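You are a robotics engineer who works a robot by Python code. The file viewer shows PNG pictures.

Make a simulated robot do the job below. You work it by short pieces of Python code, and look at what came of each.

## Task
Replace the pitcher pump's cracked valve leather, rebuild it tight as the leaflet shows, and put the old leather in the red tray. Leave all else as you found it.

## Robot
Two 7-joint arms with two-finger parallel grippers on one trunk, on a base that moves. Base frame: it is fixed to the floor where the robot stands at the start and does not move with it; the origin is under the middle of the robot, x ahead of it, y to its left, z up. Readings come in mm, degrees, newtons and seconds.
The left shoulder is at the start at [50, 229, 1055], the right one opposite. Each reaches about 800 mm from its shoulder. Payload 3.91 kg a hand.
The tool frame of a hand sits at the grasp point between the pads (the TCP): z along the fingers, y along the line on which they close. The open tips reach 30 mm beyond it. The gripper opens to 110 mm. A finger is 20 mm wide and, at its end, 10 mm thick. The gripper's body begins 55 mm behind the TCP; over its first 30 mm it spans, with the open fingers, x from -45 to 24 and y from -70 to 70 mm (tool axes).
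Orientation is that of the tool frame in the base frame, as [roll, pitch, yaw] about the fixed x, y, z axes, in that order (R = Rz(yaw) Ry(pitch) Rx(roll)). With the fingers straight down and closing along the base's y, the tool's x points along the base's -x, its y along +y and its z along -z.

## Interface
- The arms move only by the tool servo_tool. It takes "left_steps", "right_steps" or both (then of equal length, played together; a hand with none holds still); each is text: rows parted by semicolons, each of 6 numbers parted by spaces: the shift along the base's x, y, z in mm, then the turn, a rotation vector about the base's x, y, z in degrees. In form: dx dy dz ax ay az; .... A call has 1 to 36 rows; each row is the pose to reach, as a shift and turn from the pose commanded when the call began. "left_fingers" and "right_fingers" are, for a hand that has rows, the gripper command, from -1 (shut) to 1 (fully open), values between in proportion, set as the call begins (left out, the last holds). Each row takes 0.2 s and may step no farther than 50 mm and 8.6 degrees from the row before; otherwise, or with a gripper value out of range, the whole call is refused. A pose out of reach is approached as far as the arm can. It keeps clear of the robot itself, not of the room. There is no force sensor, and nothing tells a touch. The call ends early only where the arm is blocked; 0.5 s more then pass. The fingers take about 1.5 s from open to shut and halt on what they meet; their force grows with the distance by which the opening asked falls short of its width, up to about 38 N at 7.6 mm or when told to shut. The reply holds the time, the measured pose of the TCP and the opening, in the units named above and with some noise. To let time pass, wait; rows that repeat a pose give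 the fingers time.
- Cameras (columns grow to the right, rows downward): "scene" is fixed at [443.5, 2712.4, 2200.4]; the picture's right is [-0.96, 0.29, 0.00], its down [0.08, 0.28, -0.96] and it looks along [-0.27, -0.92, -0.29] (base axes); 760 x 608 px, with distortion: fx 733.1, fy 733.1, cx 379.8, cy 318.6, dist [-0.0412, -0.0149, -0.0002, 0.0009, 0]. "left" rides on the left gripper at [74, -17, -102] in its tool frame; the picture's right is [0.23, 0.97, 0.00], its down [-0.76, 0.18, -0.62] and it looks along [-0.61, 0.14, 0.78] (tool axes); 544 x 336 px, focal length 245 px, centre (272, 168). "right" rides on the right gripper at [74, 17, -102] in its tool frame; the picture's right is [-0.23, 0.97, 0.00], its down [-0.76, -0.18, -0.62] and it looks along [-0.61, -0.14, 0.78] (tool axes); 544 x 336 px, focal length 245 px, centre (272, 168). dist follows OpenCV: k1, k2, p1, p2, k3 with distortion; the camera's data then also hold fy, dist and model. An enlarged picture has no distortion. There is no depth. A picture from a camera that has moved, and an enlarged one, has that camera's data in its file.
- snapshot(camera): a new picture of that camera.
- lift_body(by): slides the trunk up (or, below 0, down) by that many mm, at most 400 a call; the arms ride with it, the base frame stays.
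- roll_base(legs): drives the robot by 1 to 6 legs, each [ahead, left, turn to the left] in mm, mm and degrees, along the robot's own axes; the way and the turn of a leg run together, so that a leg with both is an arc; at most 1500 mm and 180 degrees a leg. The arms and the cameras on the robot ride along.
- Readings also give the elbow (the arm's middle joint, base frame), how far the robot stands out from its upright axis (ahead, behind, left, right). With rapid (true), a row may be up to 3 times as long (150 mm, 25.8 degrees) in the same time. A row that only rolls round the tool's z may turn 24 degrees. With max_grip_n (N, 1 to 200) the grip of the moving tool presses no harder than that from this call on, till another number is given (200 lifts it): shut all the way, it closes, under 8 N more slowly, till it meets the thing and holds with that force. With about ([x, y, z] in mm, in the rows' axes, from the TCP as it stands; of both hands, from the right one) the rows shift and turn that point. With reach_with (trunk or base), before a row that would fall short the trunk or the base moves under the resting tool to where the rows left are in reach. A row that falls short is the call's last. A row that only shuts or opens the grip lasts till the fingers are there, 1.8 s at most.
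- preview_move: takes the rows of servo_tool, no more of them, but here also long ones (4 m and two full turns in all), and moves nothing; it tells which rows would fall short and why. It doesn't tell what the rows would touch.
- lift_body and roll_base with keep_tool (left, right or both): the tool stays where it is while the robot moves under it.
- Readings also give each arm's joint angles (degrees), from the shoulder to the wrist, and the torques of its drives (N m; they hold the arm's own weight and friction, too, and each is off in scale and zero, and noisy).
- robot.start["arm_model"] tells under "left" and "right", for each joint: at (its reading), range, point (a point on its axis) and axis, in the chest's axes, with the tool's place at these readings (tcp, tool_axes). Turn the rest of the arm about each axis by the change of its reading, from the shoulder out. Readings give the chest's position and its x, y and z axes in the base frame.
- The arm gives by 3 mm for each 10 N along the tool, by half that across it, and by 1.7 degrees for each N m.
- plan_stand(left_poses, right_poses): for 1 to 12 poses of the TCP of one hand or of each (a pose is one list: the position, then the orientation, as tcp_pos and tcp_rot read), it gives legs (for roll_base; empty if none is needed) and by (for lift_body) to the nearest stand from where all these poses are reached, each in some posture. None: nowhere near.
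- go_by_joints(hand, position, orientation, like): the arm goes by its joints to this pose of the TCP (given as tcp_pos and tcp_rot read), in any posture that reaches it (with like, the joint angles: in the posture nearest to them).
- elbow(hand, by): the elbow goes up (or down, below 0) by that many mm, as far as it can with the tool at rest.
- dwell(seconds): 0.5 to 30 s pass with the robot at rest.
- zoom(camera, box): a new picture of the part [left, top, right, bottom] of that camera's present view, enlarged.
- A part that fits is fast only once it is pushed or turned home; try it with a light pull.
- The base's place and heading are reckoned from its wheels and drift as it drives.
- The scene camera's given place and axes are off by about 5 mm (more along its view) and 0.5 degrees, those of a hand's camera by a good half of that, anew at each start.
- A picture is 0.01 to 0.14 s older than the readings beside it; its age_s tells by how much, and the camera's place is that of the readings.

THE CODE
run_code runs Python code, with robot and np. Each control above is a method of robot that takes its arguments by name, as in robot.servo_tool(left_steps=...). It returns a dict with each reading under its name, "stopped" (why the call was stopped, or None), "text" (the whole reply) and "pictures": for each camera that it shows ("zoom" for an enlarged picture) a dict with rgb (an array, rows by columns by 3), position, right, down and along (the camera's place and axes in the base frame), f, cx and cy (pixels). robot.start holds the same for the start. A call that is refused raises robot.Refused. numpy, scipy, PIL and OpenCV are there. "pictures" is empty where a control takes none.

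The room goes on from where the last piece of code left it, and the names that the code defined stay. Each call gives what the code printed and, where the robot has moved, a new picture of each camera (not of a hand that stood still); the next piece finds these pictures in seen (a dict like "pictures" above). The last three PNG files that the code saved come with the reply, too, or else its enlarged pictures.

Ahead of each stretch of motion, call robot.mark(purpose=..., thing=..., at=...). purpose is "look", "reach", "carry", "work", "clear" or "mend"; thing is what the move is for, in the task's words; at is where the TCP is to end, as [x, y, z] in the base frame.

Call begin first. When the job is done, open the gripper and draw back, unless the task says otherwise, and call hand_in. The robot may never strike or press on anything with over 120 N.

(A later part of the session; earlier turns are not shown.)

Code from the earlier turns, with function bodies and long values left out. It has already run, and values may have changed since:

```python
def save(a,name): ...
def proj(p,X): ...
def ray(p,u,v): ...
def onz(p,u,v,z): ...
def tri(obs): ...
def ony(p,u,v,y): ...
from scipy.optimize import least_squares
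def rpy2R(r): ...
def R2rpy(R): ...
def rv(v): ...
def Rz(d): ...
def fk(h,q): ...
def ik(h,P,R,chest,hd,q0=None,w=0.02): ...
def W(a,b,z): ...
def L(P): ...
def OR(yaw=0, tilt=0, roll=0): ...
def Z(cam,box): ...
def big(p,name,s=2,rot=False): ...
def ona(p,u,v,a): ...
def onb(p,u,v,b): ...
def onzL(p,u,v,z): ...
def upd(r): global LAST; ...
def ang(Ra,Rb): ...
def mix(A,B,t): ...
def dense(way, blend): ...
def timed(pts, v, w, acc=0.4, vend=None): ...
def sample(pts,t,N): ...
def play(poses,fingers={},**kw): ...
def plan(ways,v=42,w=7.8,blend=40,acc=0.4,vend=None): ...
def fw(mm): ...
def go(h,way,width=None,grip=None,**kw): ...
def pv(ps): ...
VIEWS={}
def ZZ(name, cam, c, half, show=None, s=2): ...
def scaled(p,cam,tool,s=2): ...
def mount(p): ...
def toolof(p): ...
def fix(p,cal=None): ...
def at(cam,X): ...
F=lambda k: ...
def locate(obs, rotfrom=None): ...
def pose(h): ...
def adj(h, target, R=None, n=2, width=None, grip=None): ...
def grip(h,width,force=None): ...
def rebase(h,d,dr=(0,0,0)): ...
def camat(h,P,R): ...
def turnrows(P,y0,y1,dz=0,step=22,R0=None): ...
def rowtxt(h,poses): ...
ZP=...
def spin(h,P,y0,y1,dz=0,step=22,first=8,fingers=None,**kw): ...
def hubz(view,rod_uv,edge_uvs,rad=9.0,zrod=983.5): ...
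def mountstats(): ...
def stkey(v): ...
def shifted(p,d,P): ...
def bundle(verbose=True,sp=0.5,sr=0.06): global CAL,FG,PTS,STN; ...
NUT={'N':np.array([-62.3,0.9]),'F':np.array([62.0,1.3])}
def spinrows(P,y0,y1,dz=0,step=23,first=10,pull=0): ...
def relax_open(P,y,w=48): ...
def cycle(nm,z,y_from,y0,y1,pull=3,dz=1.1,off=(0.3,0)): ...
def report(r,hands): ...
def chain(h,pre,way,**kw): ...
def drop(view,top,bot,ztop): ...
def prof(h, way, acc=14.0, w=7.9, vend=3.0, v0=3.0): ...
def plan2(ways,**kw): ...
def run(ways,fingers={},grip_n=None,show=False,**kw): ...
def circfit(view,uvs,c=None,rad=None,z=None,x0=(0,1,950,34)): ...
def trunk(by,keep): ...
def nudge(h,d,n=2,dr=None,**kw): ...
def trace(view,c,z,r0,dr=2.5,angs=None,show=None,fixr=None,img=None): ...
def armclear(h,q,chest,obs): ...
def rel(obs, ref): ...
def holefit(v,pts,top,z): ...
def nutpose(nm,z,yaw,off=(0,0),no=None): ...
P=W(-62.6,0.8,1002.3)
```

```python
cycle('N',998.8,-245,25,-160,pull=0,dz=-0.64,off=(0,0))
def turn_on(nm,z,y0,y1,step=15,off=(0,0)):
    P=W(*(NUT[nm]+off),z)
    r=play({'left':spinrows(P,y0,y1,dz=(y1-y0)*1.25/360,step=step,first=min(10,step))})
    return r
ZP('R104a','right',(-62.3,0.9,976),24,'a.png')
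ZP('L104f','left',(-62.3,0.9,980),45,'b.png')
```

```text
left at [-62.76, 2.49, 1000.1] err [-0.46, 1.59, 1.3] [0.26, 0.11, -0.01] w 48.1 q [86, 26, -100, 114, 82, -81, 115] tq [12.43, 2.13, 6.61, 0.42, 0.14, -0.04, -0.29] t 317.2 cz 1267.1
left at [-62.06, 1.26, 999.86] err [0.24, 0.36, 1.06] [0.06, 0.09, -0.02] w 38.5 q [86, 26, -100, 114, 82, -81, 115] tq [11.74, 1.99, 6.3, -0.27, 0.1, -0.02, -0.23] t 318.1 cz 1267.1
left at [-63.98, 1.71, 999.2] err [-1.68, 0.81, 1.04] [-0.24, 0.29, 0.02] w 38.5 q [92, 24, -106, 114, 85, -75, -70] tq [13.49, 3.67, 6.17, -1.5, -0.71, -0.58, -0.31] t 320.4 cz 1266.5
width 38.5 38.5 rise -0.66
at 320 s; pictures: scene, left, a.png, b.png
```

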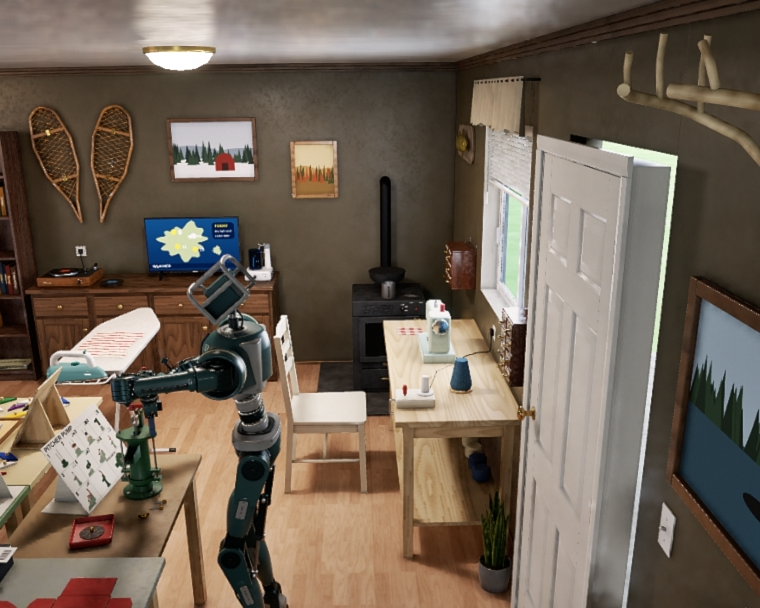

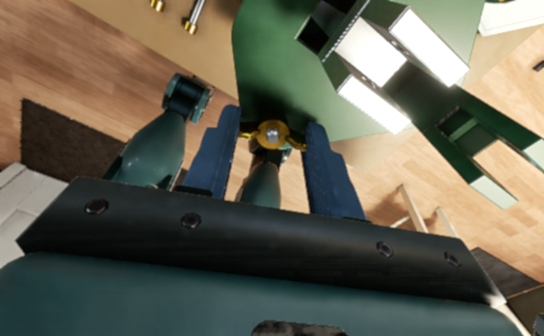

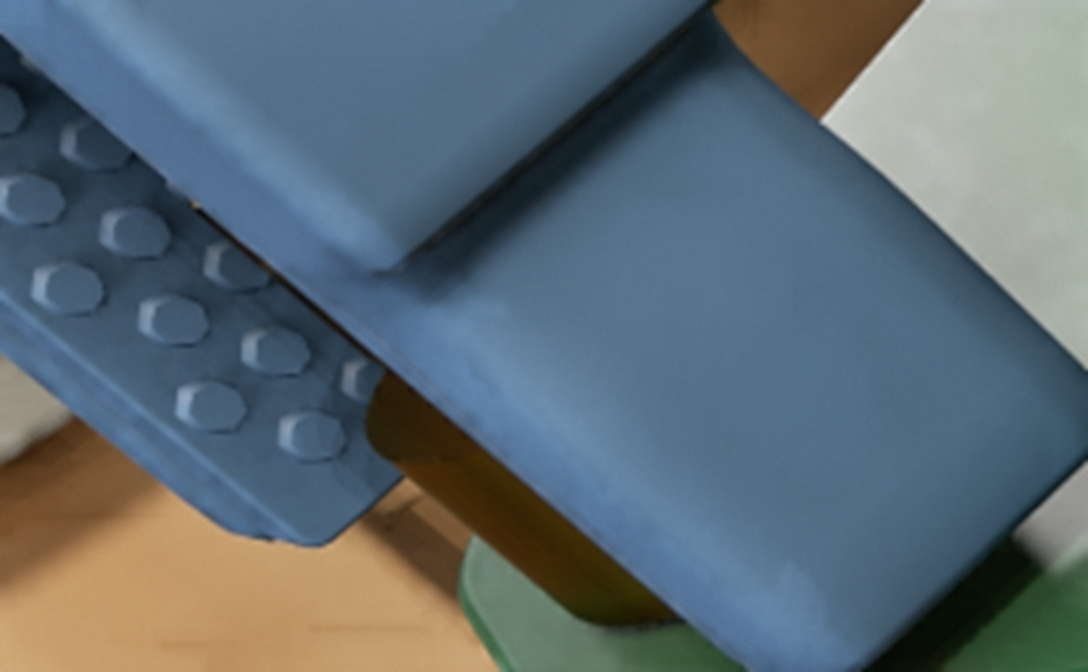

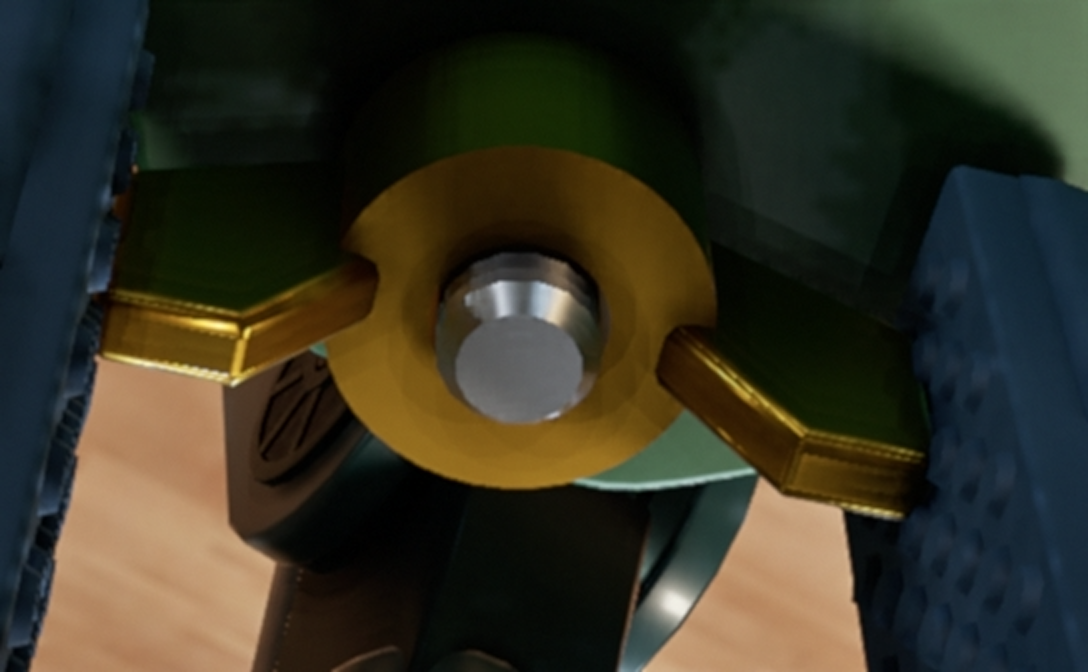

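```python
y=-160;z=998.2
while y>-244:
    y1=max(-245,y-43);r=turn_on('N',z,y,y1,step=17);z+=(y1-y)*1.25/360;y=y1
    if abs(r['left_joint torques'][6]+0.27)>0.3 or r['stopped']: break
print(y,z)
ZP('R105a','right',(-62.3,0.9,976),24,'a.png')
ZP('L105f','left',(-62.3,0.9,980),45,'b.png')
```

```text
left at [-64.09, 0.89, 998.33] err [-1.79, -0.01, 0.28] [-0.01, 0.25, 0.08] w 38.5 q [92, 24, -107, 114, 85, -75, -112] tq [13.37, 2.56, 6.56, -1.39, -0.83, -0.12, -0.27] t 321.3 cz 1266.5
left at [-63.34, 1.86, 998.11] err [-1.04, 0.96, 0.21] [0.19, 0.26, 0.14] w 38.5 q [95, 24, -108, 115, 88, -73, -154] tq [12.84, 1.66, 6.52, -1.18, -0.45, 0.09, -0.19] t 322.4 cz 1257.1
-245 997.9048611111111
at 322 s; pictures: scene, left, a.png, b.png
```

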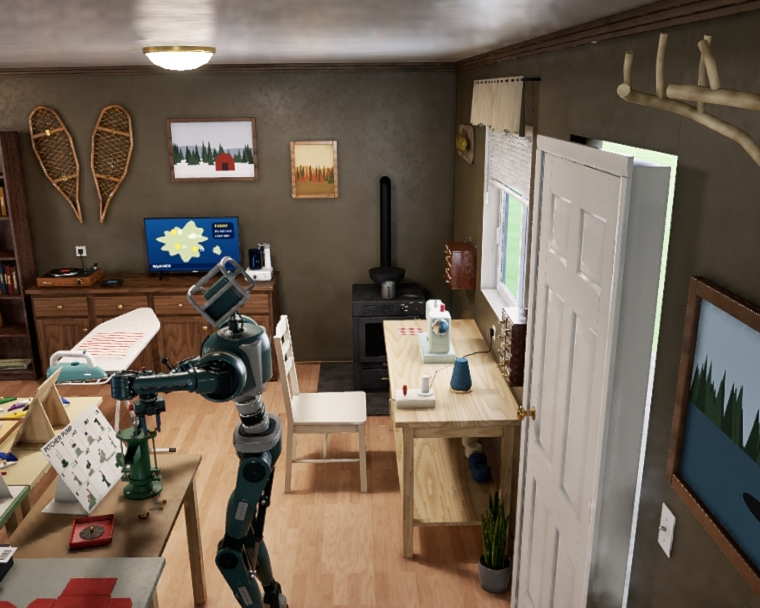

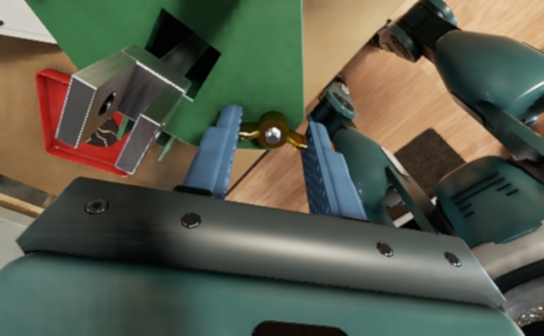

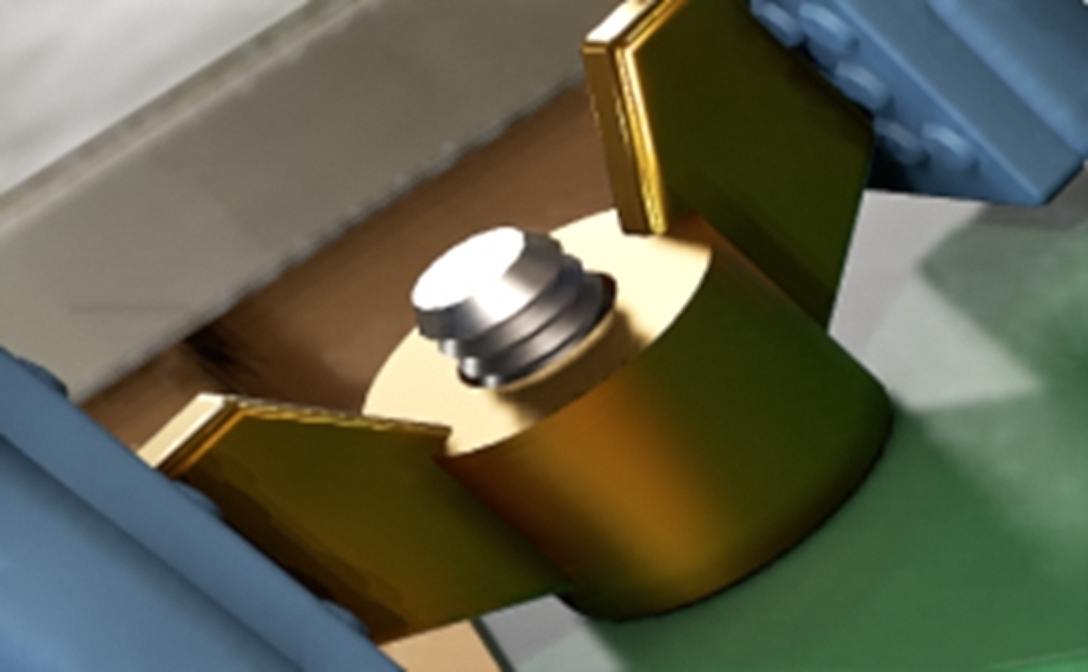

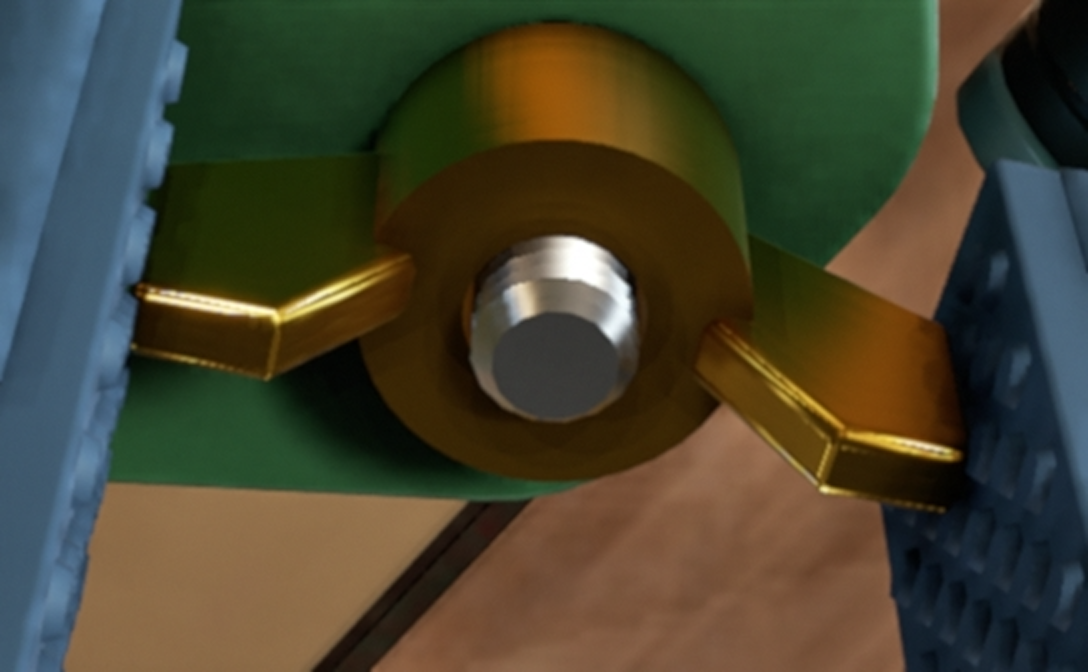

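```python
def windback(nm,z,y_from,y0,off=(0,0)):
    P=W(*(NUT[nm]+off),z)
    r=play({'left':[(P,OR(y_from,0))]*2+spinrows(P,y_from,y0,first=12,step=23.8)},{'left':fw(48)})
    return grip('left',0)
windback('N',998.2,-245,-65)
y=-65;z=998.2
while y>-160:
    y1=y-20;r=turn_on('N',z,y,y1,step=10);z+=(y1-y)*1.25/360;y=y1
    if abs(r['left_joint torques'][6]+0.27)>0.25 or r['stopped'] or abs(r['left_width']-38.5)>0.8: break
print(y,z)
ZP('R106a','right',(-62.3,0.9,976),24,'a.png')
ZP('L106f','left',(-62.3,0.9,980),45,'b.png')
```

```text
left at [-62.75, 2.44, 998.96] err [-0.45, 1.54, 0.76] [-0.01, -0.06, -0.1] w 47.7 q [91, 25, -105, 115, 84, -77, 25] tq [11.06, 1.75, 6.39, -0.67, 0.07, -0.07, -0.14] t 325.4 cz 1260.3
left at [-63.68, 1.32, 998.64] err [-1.38, 0.42, 0.44] [-0.05, 0.14, -0.04] w 38.6 q [91, 25, -105, 114, 85, -77, 25] tq [12.5, 2.47, 6.4, -1.17, -0.49, -0.45, -0.23] t 326.3 cz 1260.3
left at [-62.83, 2.0, 998.69] err [-0.53, 1.1, 0.56] [0.05, 0.12, 0.15] w 38.6 q [91, 25, -105, 114, 85, -77, 5] tq [12.69, 1.84, 6.63, -1.14, -0.47, -0.01, -0.26] t 327.1 cz 1260.3
left at [-63.62, 1.13, 998.54] err [-1.32, 0.23, 0.48] [0.12, 0.05, -0.09] w 38.6 q [92, 25, -106, 114, 86, -76, -15] tq [11.81, 1.62, 6.48, -1.43, -0.4, -0.08, -0.26] t 327.8 cz 1258.7
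left at [-63.37, 1.55, 998.92] err [-1.07, 0.65, 0.93] [-0.01, 0.01, -0.0] w 38.6 q [92, 25, -106, 114, 86, -76, -34] tq [11.76, 1.68, 6.44, -0.57, -0.07, -0.19, -0.26] t 328.5 cz 1258.8
left at [-63.15, 0.07, 998.79] err [-0.85, -0.83, 0.87] [0.08, -0.03, 0.06] w 38.6 q [93, 24, -106, 115, 87, -75, -54] tq [11.53, 1.7, 6.75, -0.7, -0.1, -0.04, -0.27] t 329.2 cz 1255.0
left at [-63.53, 0.24, 998.81] err [-1.23, -0.66, 0.96] [0.09, 0.06, -0.1] w 38.6 q [94, 24, -107, 115, 87, -74, -75] tq [12.1, 2.68, 5.93, -0.9, 0.06, -0.62, -0.34] t 329.9 cz 1256.7
-165 997.8527777777778
at 330 s; pictures: scene, left, a.png, b.png
```

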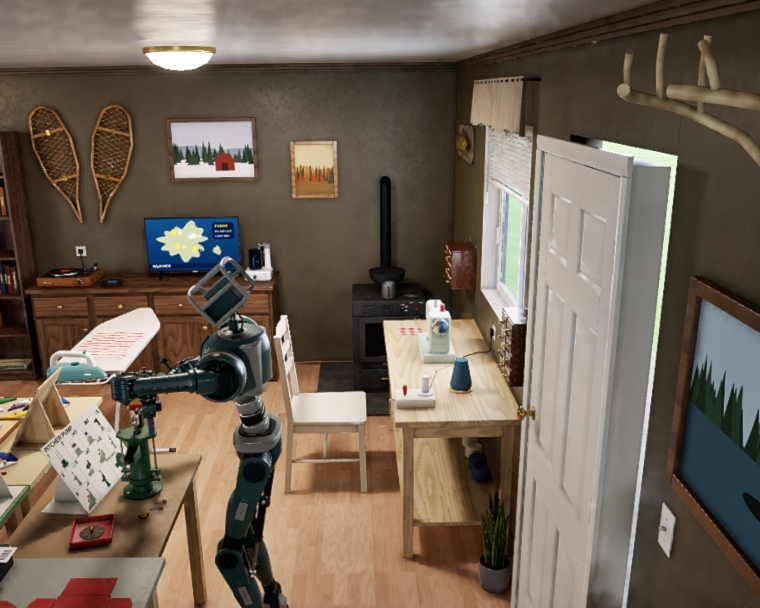

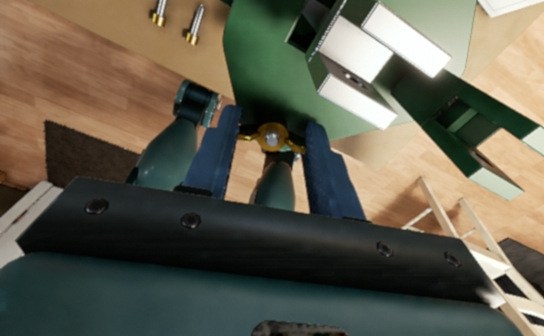

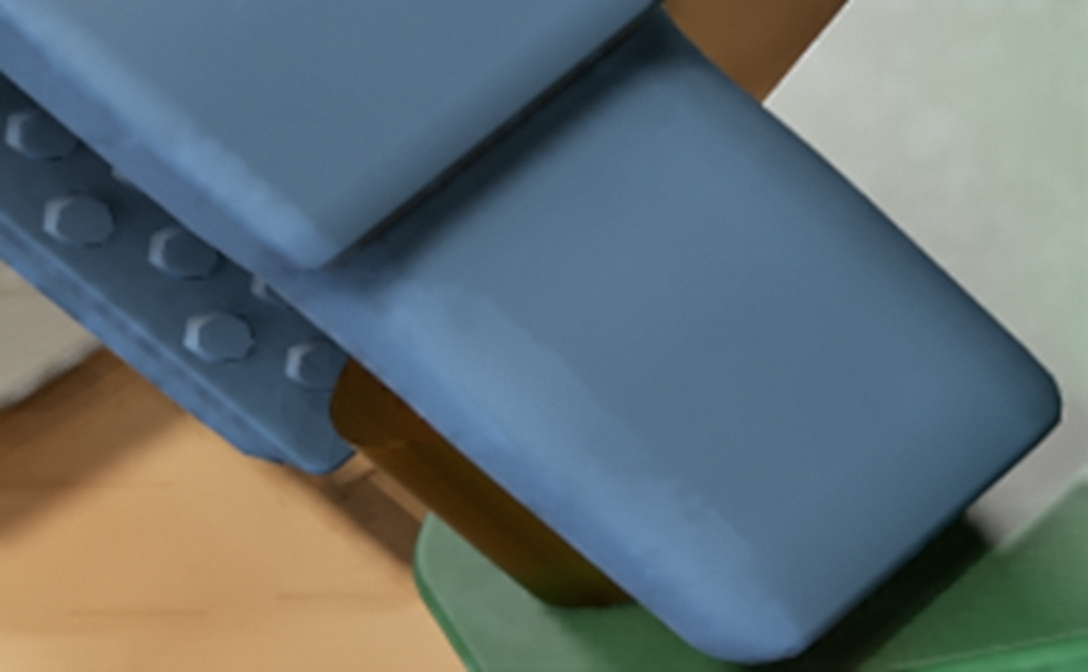

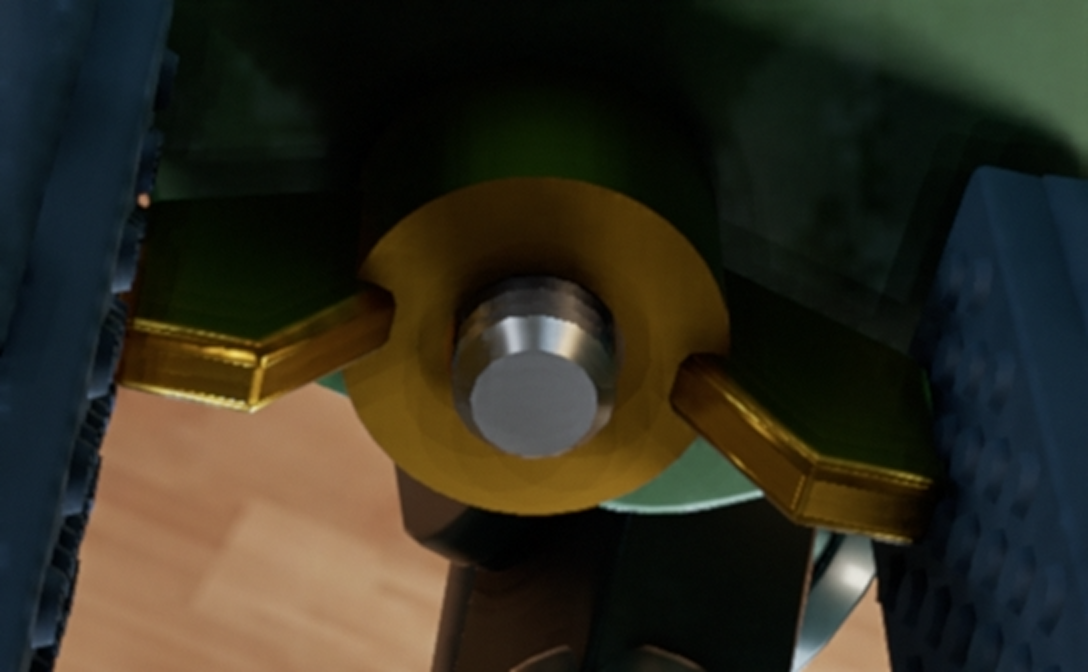

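```python
while y>-225:
    y1=y-10;r=turn_on('N',z,y,y1,step=10);z+=(y1-y)*1.25/360;y=y1
    if abs(r['left_joint torques'][6]+0.27)>0.25 or r['stopped'] or abs(r['left_width']-38.6)>0.6: break
print(y,z)
ZP('R107a','right',(-62.3,0.9,976),24,'a.png')
ZP('L107f','left',(-62.3,0.9,980),45,'b.png')
```

```text
left at [-62.41, 1.29, 998.4] err [-0.11, 0.39, 0.59] [0.11, -0.04, -0.04] w 38.6 q [94, 24, -107, 115, 87, -74, -84] tq [11.75, 2.03, 5.77, -0.97, -0.2, -0.63, -0.39] t 330.6 cz 1256.6
left at [-62.03, 0.53, 998.49] err [0.27, -0.37, 0.71] [0.13, -0.06, 0.05] w 38.6 q [94, 24, -107, 115, 87, -74, -94] tq [11.64, 2.49, 5.88, -0.69, -0.17, -0.62, -0.35] t 331.1 cz 1256.6
left at [-62.22, 1.03, 997.45] err [0.08, 0.13, -0.3] [0.07, -0.04, 0.24] w 38.6 q [94, 24, -107, 115, 87, -75, -104] tq [11.52, 2.57, 5.77, -0.78, -0.19, -0.62, -0.32] t 331.6 cz 1256.6
left at [-62.68, 0.03, 997.55] err [-0.38, -0.87, -0.17] [0.09, -0.06, 0.07] w 38.6 q [94, 24, -108, 114, 87, -74, -114] tq [12.25, 2.53, 5.75, -0.89, -0.21, -0.68, -0.37] t 332.2 cz 1258.5
left at [-62.66, 0.35, 997.81] err [-0.36, -0.55, 0.13] [0.02, -0.08, 0.11] w 38.6 q [94, 24, -108, 114, 87, -74, -124] tq [11.9, 2.88, 5.9, -0.89, -0.2, -0.66, -0.42] t 332.9 cz 1258.5
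left at [-63.01, -0.87, 999.48] err [-0.71, -1.77, 1.83] [0.06, -0.15, 0.05] w 38.6 q [94, 24, -108, 115, 87, -74, -134] tq [12.14, 2.19, 5.64, -0.95, -0.21, -0.77, -0.35] t 333.5 cz 1258.5
-225 997.6444444444447
at 333 s; pictures: scene, left, a.png, b.png
```

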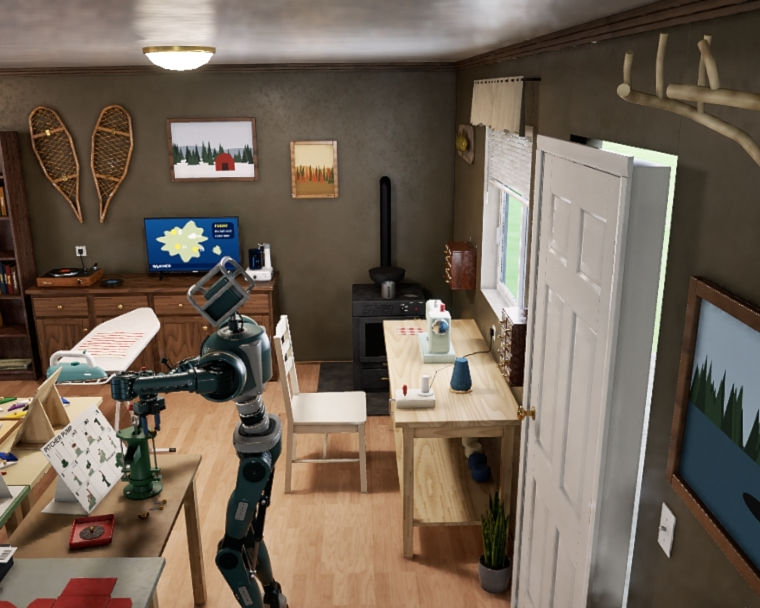

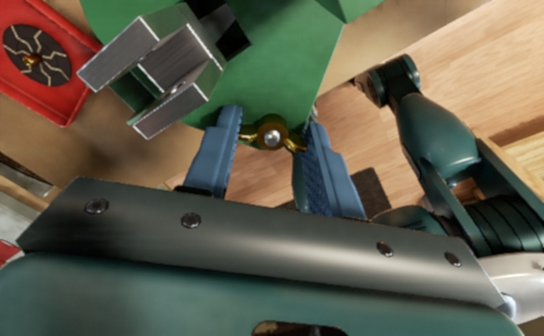

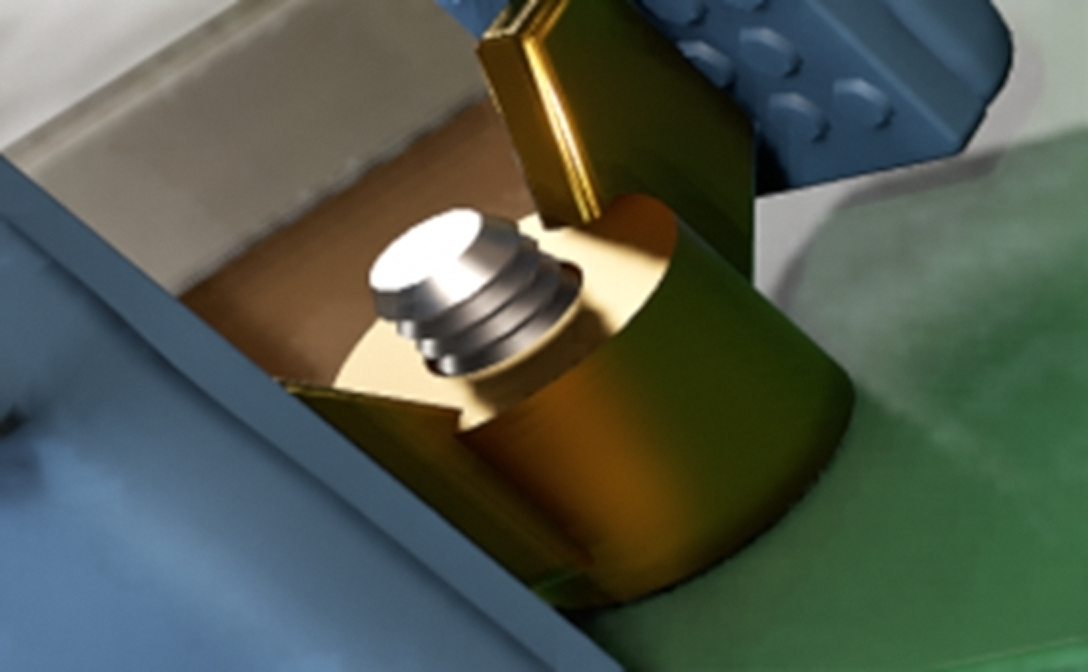

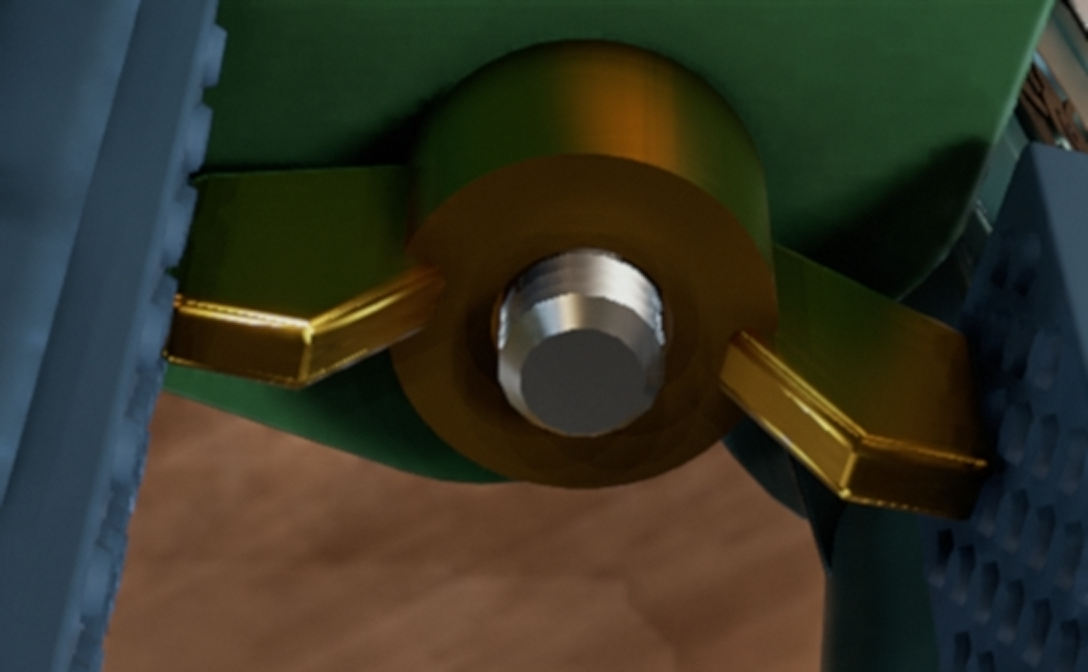

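```python
def dz(v,top,hub,b=0.9):
    p=F(v);return (onb(p,*hub,b)-onb(p,*top,b)).round(2)
print('now',dz('R107a',(426,250),(504,321)))
print('1395',dz('R105a',(468,268),(537,329)))
print('855',dz('R102a',(491,295),(521,324)))
print('0',dz('R99a',(483,293),(476,288)))
print('orig',dz('R13a',(557,358),(596,393)))
for n in ('R13a','R13b','R13c','L13f','L13g','L13h','L14f','R15a','L15f'):
    v=VIEWS[n];print(n,v['f'],v['cx'],v['cy'])
save(VIEWS['R13b']['rgb'],'a.png');save(VIEWS['L13g']['rgb'],'b.png');save(VIEWS['L14f']['rgb'],'c.png')
```

```text
now [-0.1  0.  -5. ]
1395 [-0.   0.  -4.3]
855 [-0.1  0.  -2.5]
0 [-0.1  0.   0.5]
orig [-0.1  0.  -4.6]
R13a 2958.4 2937.6 898.2
R13b 2135.6 1818.2 1178.2
R13c 1890.2 1200.6 324.4
L13f 2652.4 533.2 672.0
L13g 2936.6 -1700.0 252.0
L13h 1661.0 -209.4 264.8
L14f 2662.4 533.2 678.8
R15a 2936.6 2908.0 888.0
L15f 2652.4 533.2 693.6
at 333 s; pictures: a.png, b.png, c.png
```

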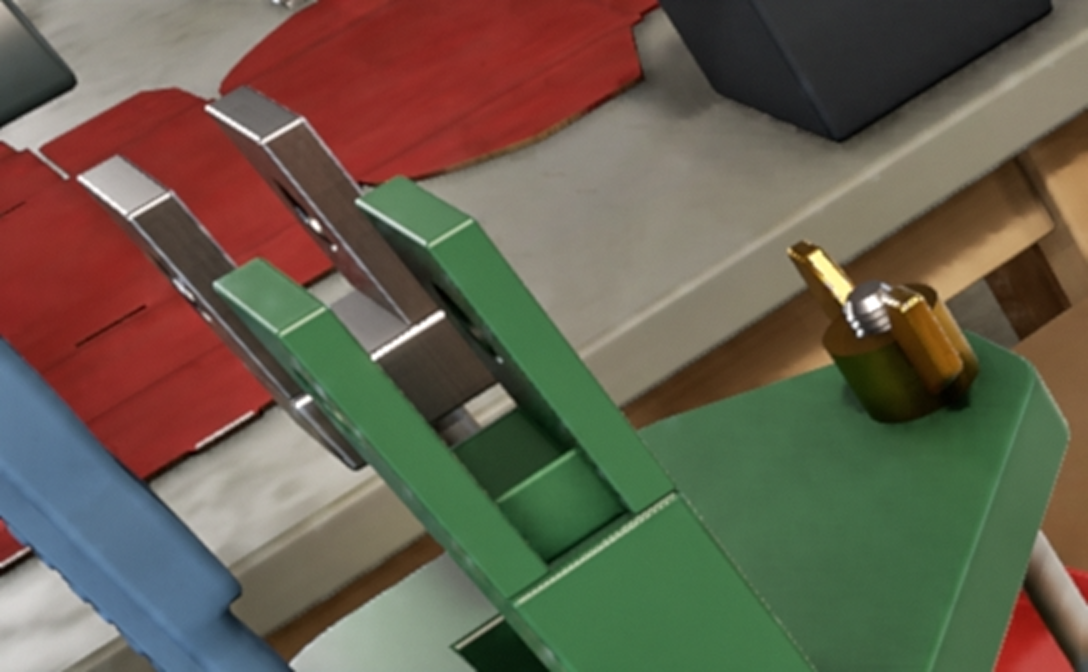

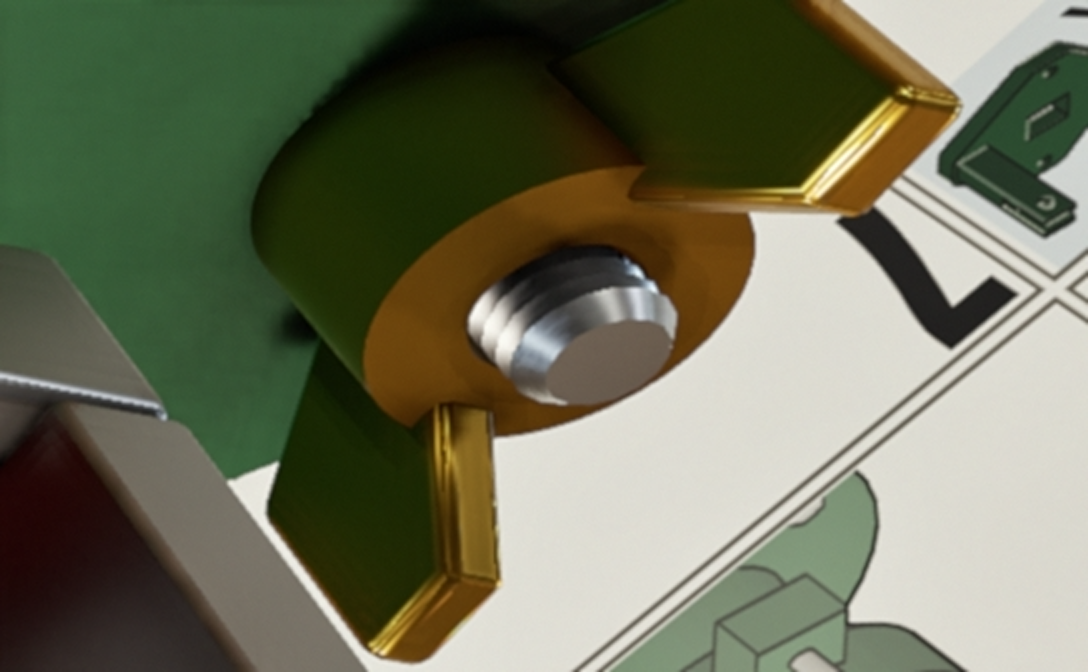

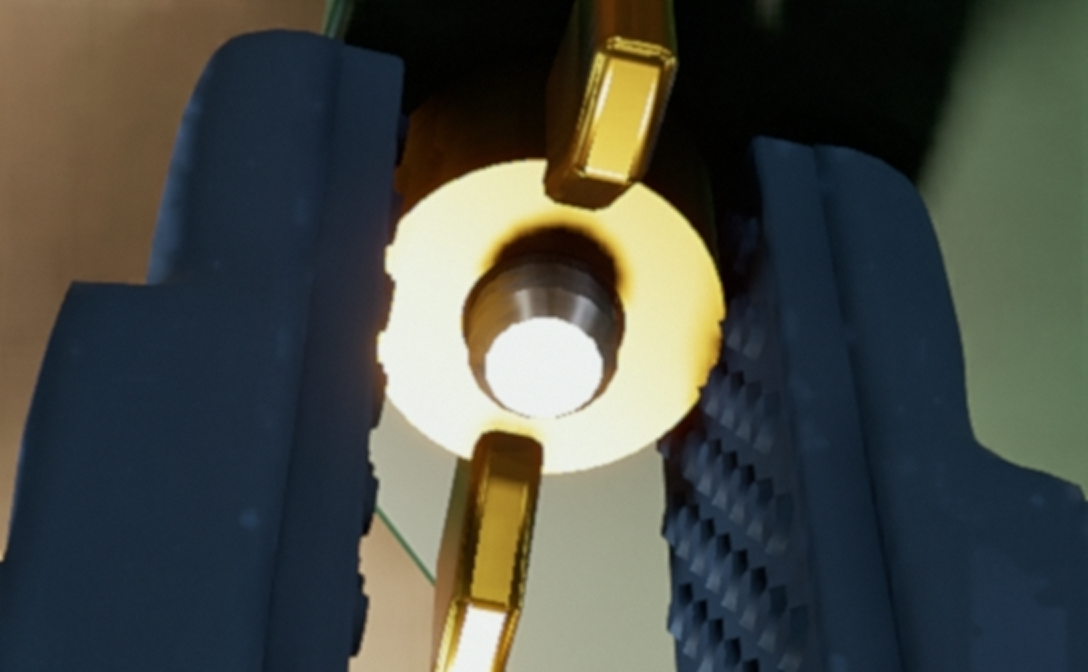

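```python
def prot(v,rod,edge,rad=None):
    p=F(v);c=onzL(p,*rod,982.4)
    f=(lambda x:[np.linalg.norm(onzL(p,u,w,x[0])[:2]-c[:2])-x[1] for u,w in edge])
    s=least_squares(f,[978,9]);return v,round(982.4-s.x[0],2),round(s.x[1],2),np.round(s.fun,2).tolist()
print(prot('L107f',(580,383),[(582,154),(582,488),(777,310),(470,186),(700,190),(450,445),(700,458)]))
print(prot('L14f',(544,367),[(540,159),(560,473),(724,315),(430,197),(680,215),(430,440),(660,440)]))
print(prot('L13g',(608,363),[(640,166),(755,242),(700,345),(510,436),(364,358),(420,258),(530,189)]))
print(prot('L105f',(555,366),[(555,140),(555,481),(752,305),(440,177),(680,183),(420,434),(680,442)]))
print(prot('L106f',(534,404),[(540,176),(535,515),(731,340),(420,212),(660,215),(400,468),(660,474)]))
save(VIEWS['L13f']['rgb'],'a.png');save(VIEWS['R15a']['rgb'],'b.png');save(VIEWS['L15f']['rgb'],'c.png')
```

```text
('L107f', np.float64(4.89), np.float64(9.56), [0.03, -0.11, 0.1, -0.1, -0.0, -0.06, 0.14])
('L14f', np.float64(4.27), np.float64(9.64), [0.1, -0.06, -0.07, -0.05, -0.04, 0.02, 0.09])
('L13g', np.float64(4.62), np.float64(9.55), [0.02, 0.01, -0.02, 0.02, -0.03, -0.04, 0.04])
('L105f', np.float64(4.18), np.float64(9.32), [0.13, 0.01, 0.05, -0.1, -0.07, -0.03, 0.01])
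('L106f', np.float64(4.61), np.float64(9.54), [0.07, 0.05, 0.03, -0.14, 0.06, -0.0, -0.06])
at 333 s; pictures: a.png, b.png, c.png
```

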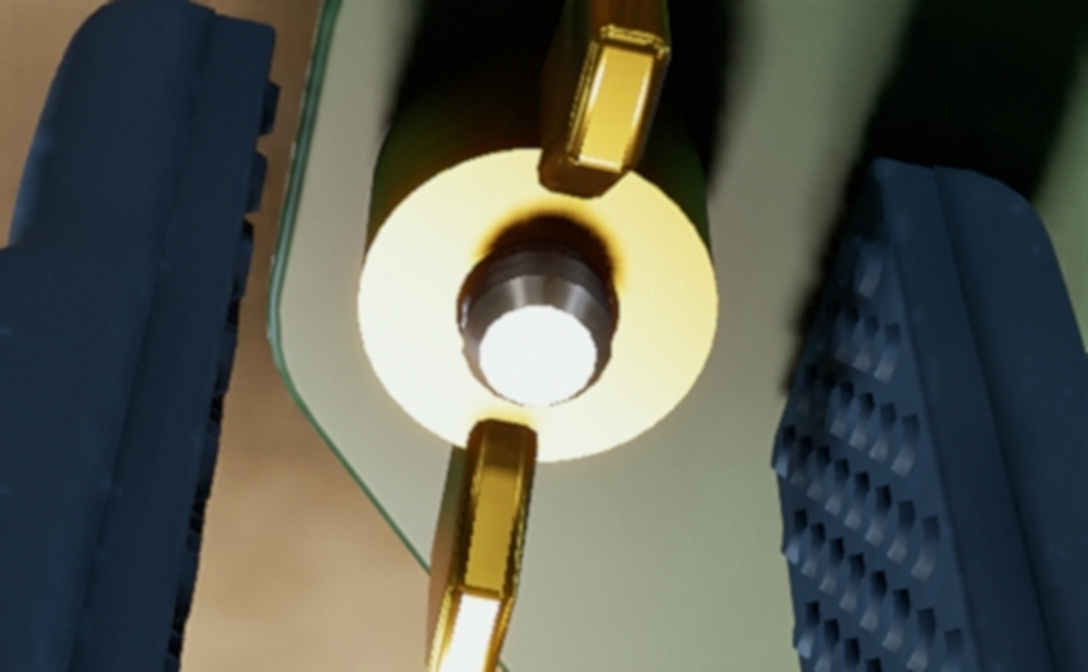

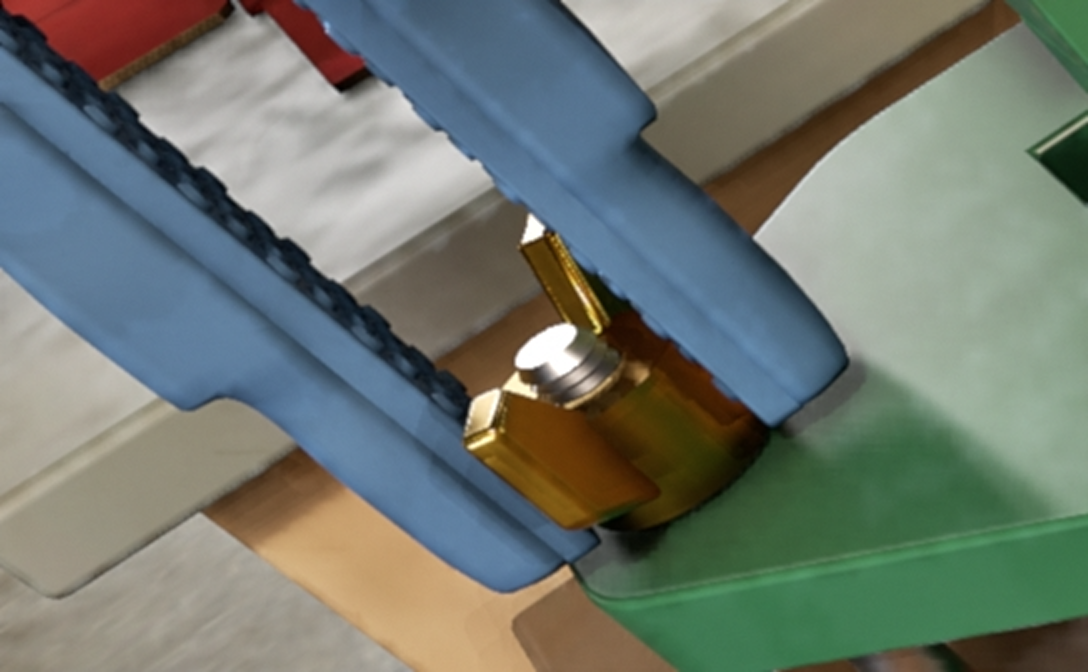

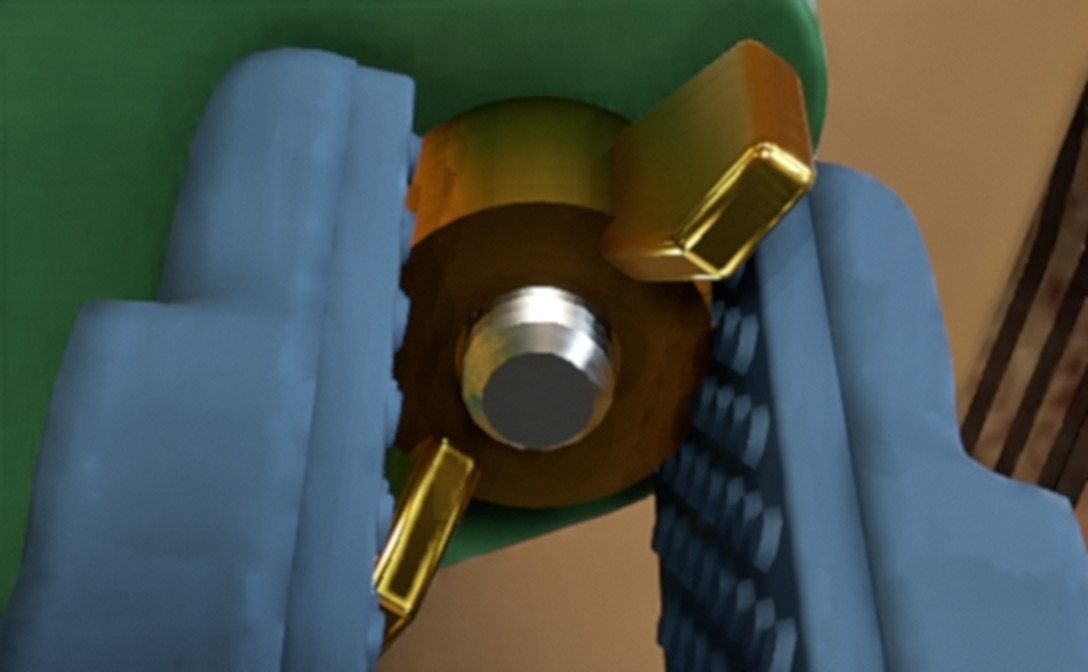

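```python
while y>-244:
    y1=y-10;r=turn_on('N',z,y,y1,step=10);z+=(y1-y)*1.25/360;y=y1
    if abs(r['left_joint torques'][6]+0.27)>0.25 or r['stopped'] or abs(r['left_width']-38.6)>0.6: break
print(y,z)
ZP('R108a','right',(-62.3,0.9,972),20,'a.png')
ZP('L108f','left',(-62.3,0.9,980),45,'b.png')
```

```text
left at [-64.23, 0.59, 998.5] err [-1.93, -0.31, 0.89] [0.05, -0.05, 0.12] w 38.6 q [94, 24, -108, 115, 87, -74, -144] tq [11.95, 2.93, 5.26, -0.78, -0.26, -1.1, -0.33] t 334.0 cz 1258.5
left at [-62.55, 0.86, 998.29] err [-0.25, -0.04, 0.72] [-0.1, -0.25, 0.19] w 38.6 q [95, 24, -108, 115, 87, -73, -154] tq [12.32, 3.57, 5.3, -0.57, -0.14, -0.99, -0.38] t 334.5 cz 1258.8
-245 997.5750000000004
at 334 s; pictures: scene, left, a.png, b.png
```

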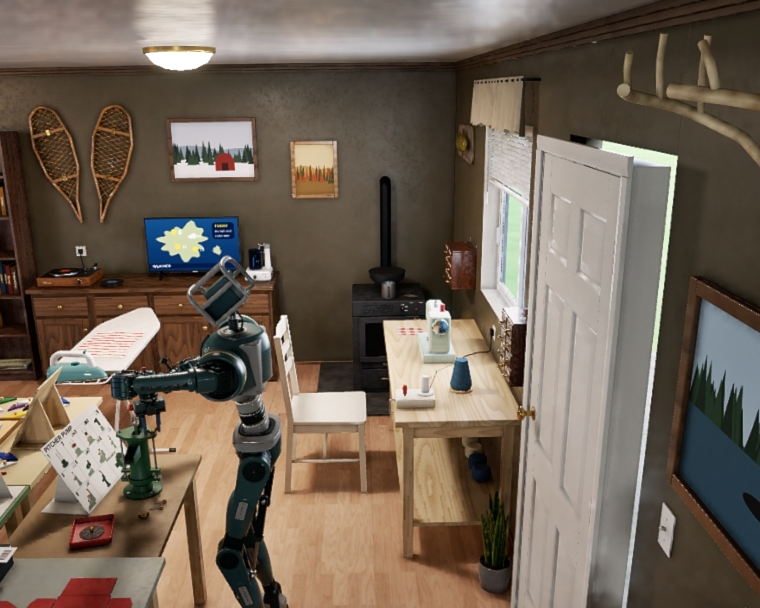

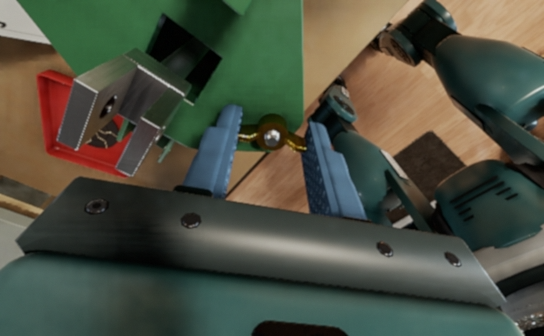

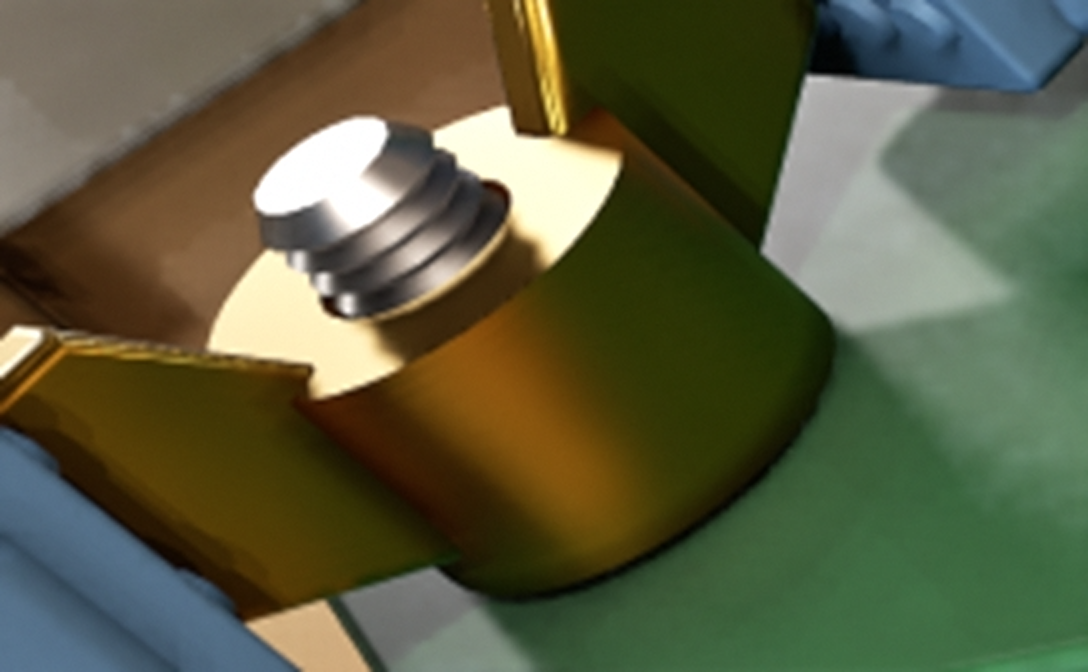

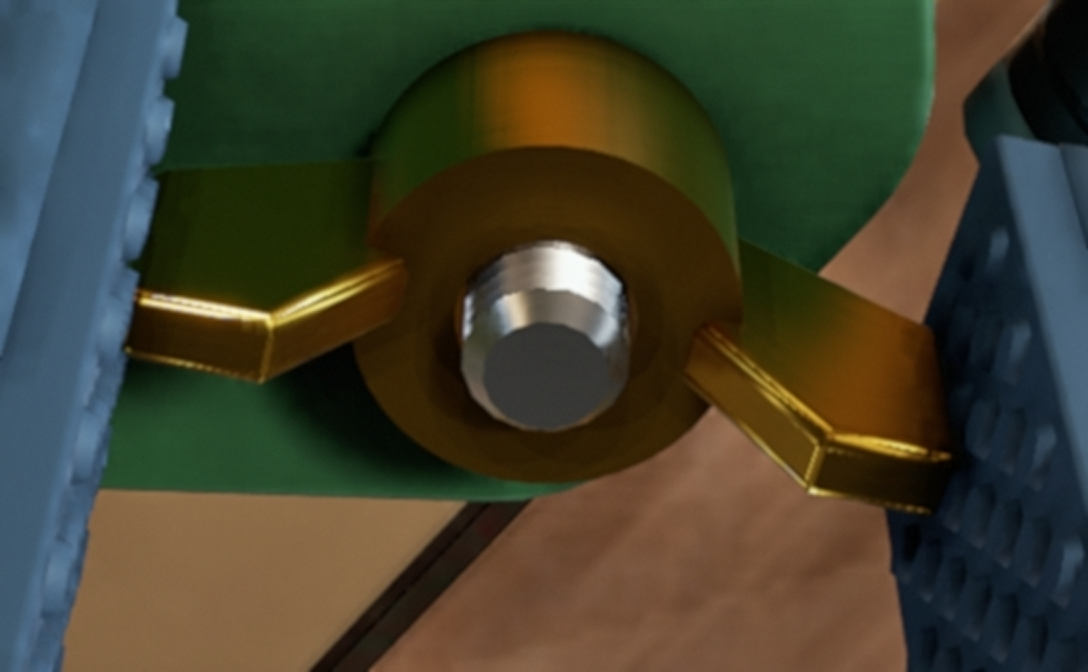

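```python
def edgez(v,top,edge,b=0.9,r=None):
    p=F(v);t=onb(p,*top,b)
    s=least_squares(lambda x:[np.linalg.norm(onzL(p,u,w,x[0])[:2]-t[:2])-(x[1] if r is None else r) for u,w in edge],[t[2]-15,9.3])
    return v,round(t[2]-s.x[0],2),round(s.x[1],2),np.round(s.fun,2).tolist()
for r_ in (None,9.4):
    print(edgez('R98a',(409,189),[(445,433),(480,438),(560,412),(640,362),(700,305),(718,265)],r=r_))
    print(edgez('R105a',(468,268),[(580,611),(620,619),(700,601),(790,545),(860,480),(894,410)],r=r_))
    print(edgez('R108a',(323,166),[(470,588),(520,600),(600,577),(700,522),(780,448),(834,345)],r=r_))
    print(edgez('R13a',(557,358),[(610,540),(640,547),(690,535),(760,485),(785,435)],r=r_))
print(dz('R108a',(323,166),(416,249)))
```

```text
('R98a', np.float64(11.72), np.float64(9.55), [-0.12, 0.04, -0.06, -0.12, 0.17, 0.09])
('R105a', np.float64(16.59), np.float64(9.45), [-0.12, -0.07, 0.18, -0.19, 0.0, 0.19])
('R108a', np.float64(17.05), np.float64(9.37), [-0.05, 0.32, 0.16, 0.05, -0.31, -0.17])
('R13a', np.float64(16.68), np.float64(9.41), [0.17, -0.21, 0.1, 0.08, -0.13])
('R98a', np.float64(11.8), np.float64(9.3), [0.01, 0.09, -0.08, -0.16, 0.17, 0.16])
('R105a', np.float64(16.62), np.float64(9.3), [-0.08, -0.05, 0.18, -0.2, -0.0, 0.22])
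('R108a', np.float64(17.04), np.float64(9.3), [-0.07, 0.31, 0.16, 0.06, -0.31, -0.18])
('R13a', np.float64(16.69), np.float64(9.3), [0.18, -0.21, 0.1, 0.08, -0.13])
[-0.1  0.  -4.9]
at 334 s; pictures: none, as the robot has not moved
```

```python
windback('N',998.0,-245,-65)
y=-65;z=998.0
while y>-170:
    y1=y-15;r=turn_on('N',z,y,y1,step=15);z+=(y1-y)*1.25/360;y=y1
    if abs(r['left_joint torques'][6]+0.27)>0.3 or r['stopped'] or abs(r['left_width']-38.6)>0.6: break
print(y,z)
ZP('R109a','right',(-62.3,0.9,972),20,'a.png')
ZP('L109f','left',(-62.3,0.9,980),45,'b.png')
```

```text
left at [-61.07, 2.05, 998.4] err [1.23, 1.15, 0.4] [-0.01, 0.01, 0.18] w 47.8 q [92, 25, -105, 114, 85, -76, 25] tq [11.74, 0.87, 6.6, -0.32, 0.18, -0.06, -0.31] t 337.4 cz 1259.1
left at [-63.24, 1.44, 998.12] err [-0.94, 0.54, 0.12] [-0.06, 0.18, 0.16] w 38.9 q [92, 25, -105, 114, 86, -76, 25] tq [12.27, 2.26, 6.03, -1.15, -0.46, -0.43, -0.21] t 338.6 cz 1259.1
left at [-63.09, 0.1, 999.13] err [-0.79, -0.8, 1.18] [-0.03, 0.2, 0.45] w 38.9 q [92, 25, -105, 114, 86, -76, 11] tq [12.12, 2.19, 6.28, -1.3, -0.41, -0.47, -0.36] t 339.4 cz 1259.1
left at [-63.51, 0.6, 998.38] err [-1.21, -0.3, 0.48] [0.06, 0.25, 0.43] w 38.9 q [92, 24, -106, 114, 86, -76, -4] tq [12.92, 2.19, 6.04, -1.1, -0.48, -0.6, -0.36] t 340.1 cz 1258.9
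left at [-61.95, 0.88, 998.25] err [0.35, -0.02, 0.41] [0.06, 0.2, 0.35] w 38.9 q [92, 24, -106, 114, 86, -76, -19] tq [11.6, 2.47, 5.98, -0.88, -0.06, -0.56, -0.34] t 340.9 cz 1258.9
left at [-63.6, 1.35, 998.5] err [-1.3, 0.45, 0.71] [0.16, 0.19, 0.54] w 38.9 q [92, 24, -106, 114, 86, -76, -34] tq [11.7, 2.13, 5.86, -0.43, -0.09, -0.63, -0.42] t 341.6 cz 1258.9
left at [-62.02, 2.37, 997.63] err [0.28, 1.47, -0.11] [0.12, 0.07, 0.67] w 38.8 q [93, 24, -106, 114, 86, -75, -49] tq [11.43, 0.83, 6.25, -0.21, -0.03, -0.06, -0.64] t 342.3 cz 1259.1
-140 997.7395833333331
at 342 s; pictures: scene, left, a.png, b.png
```

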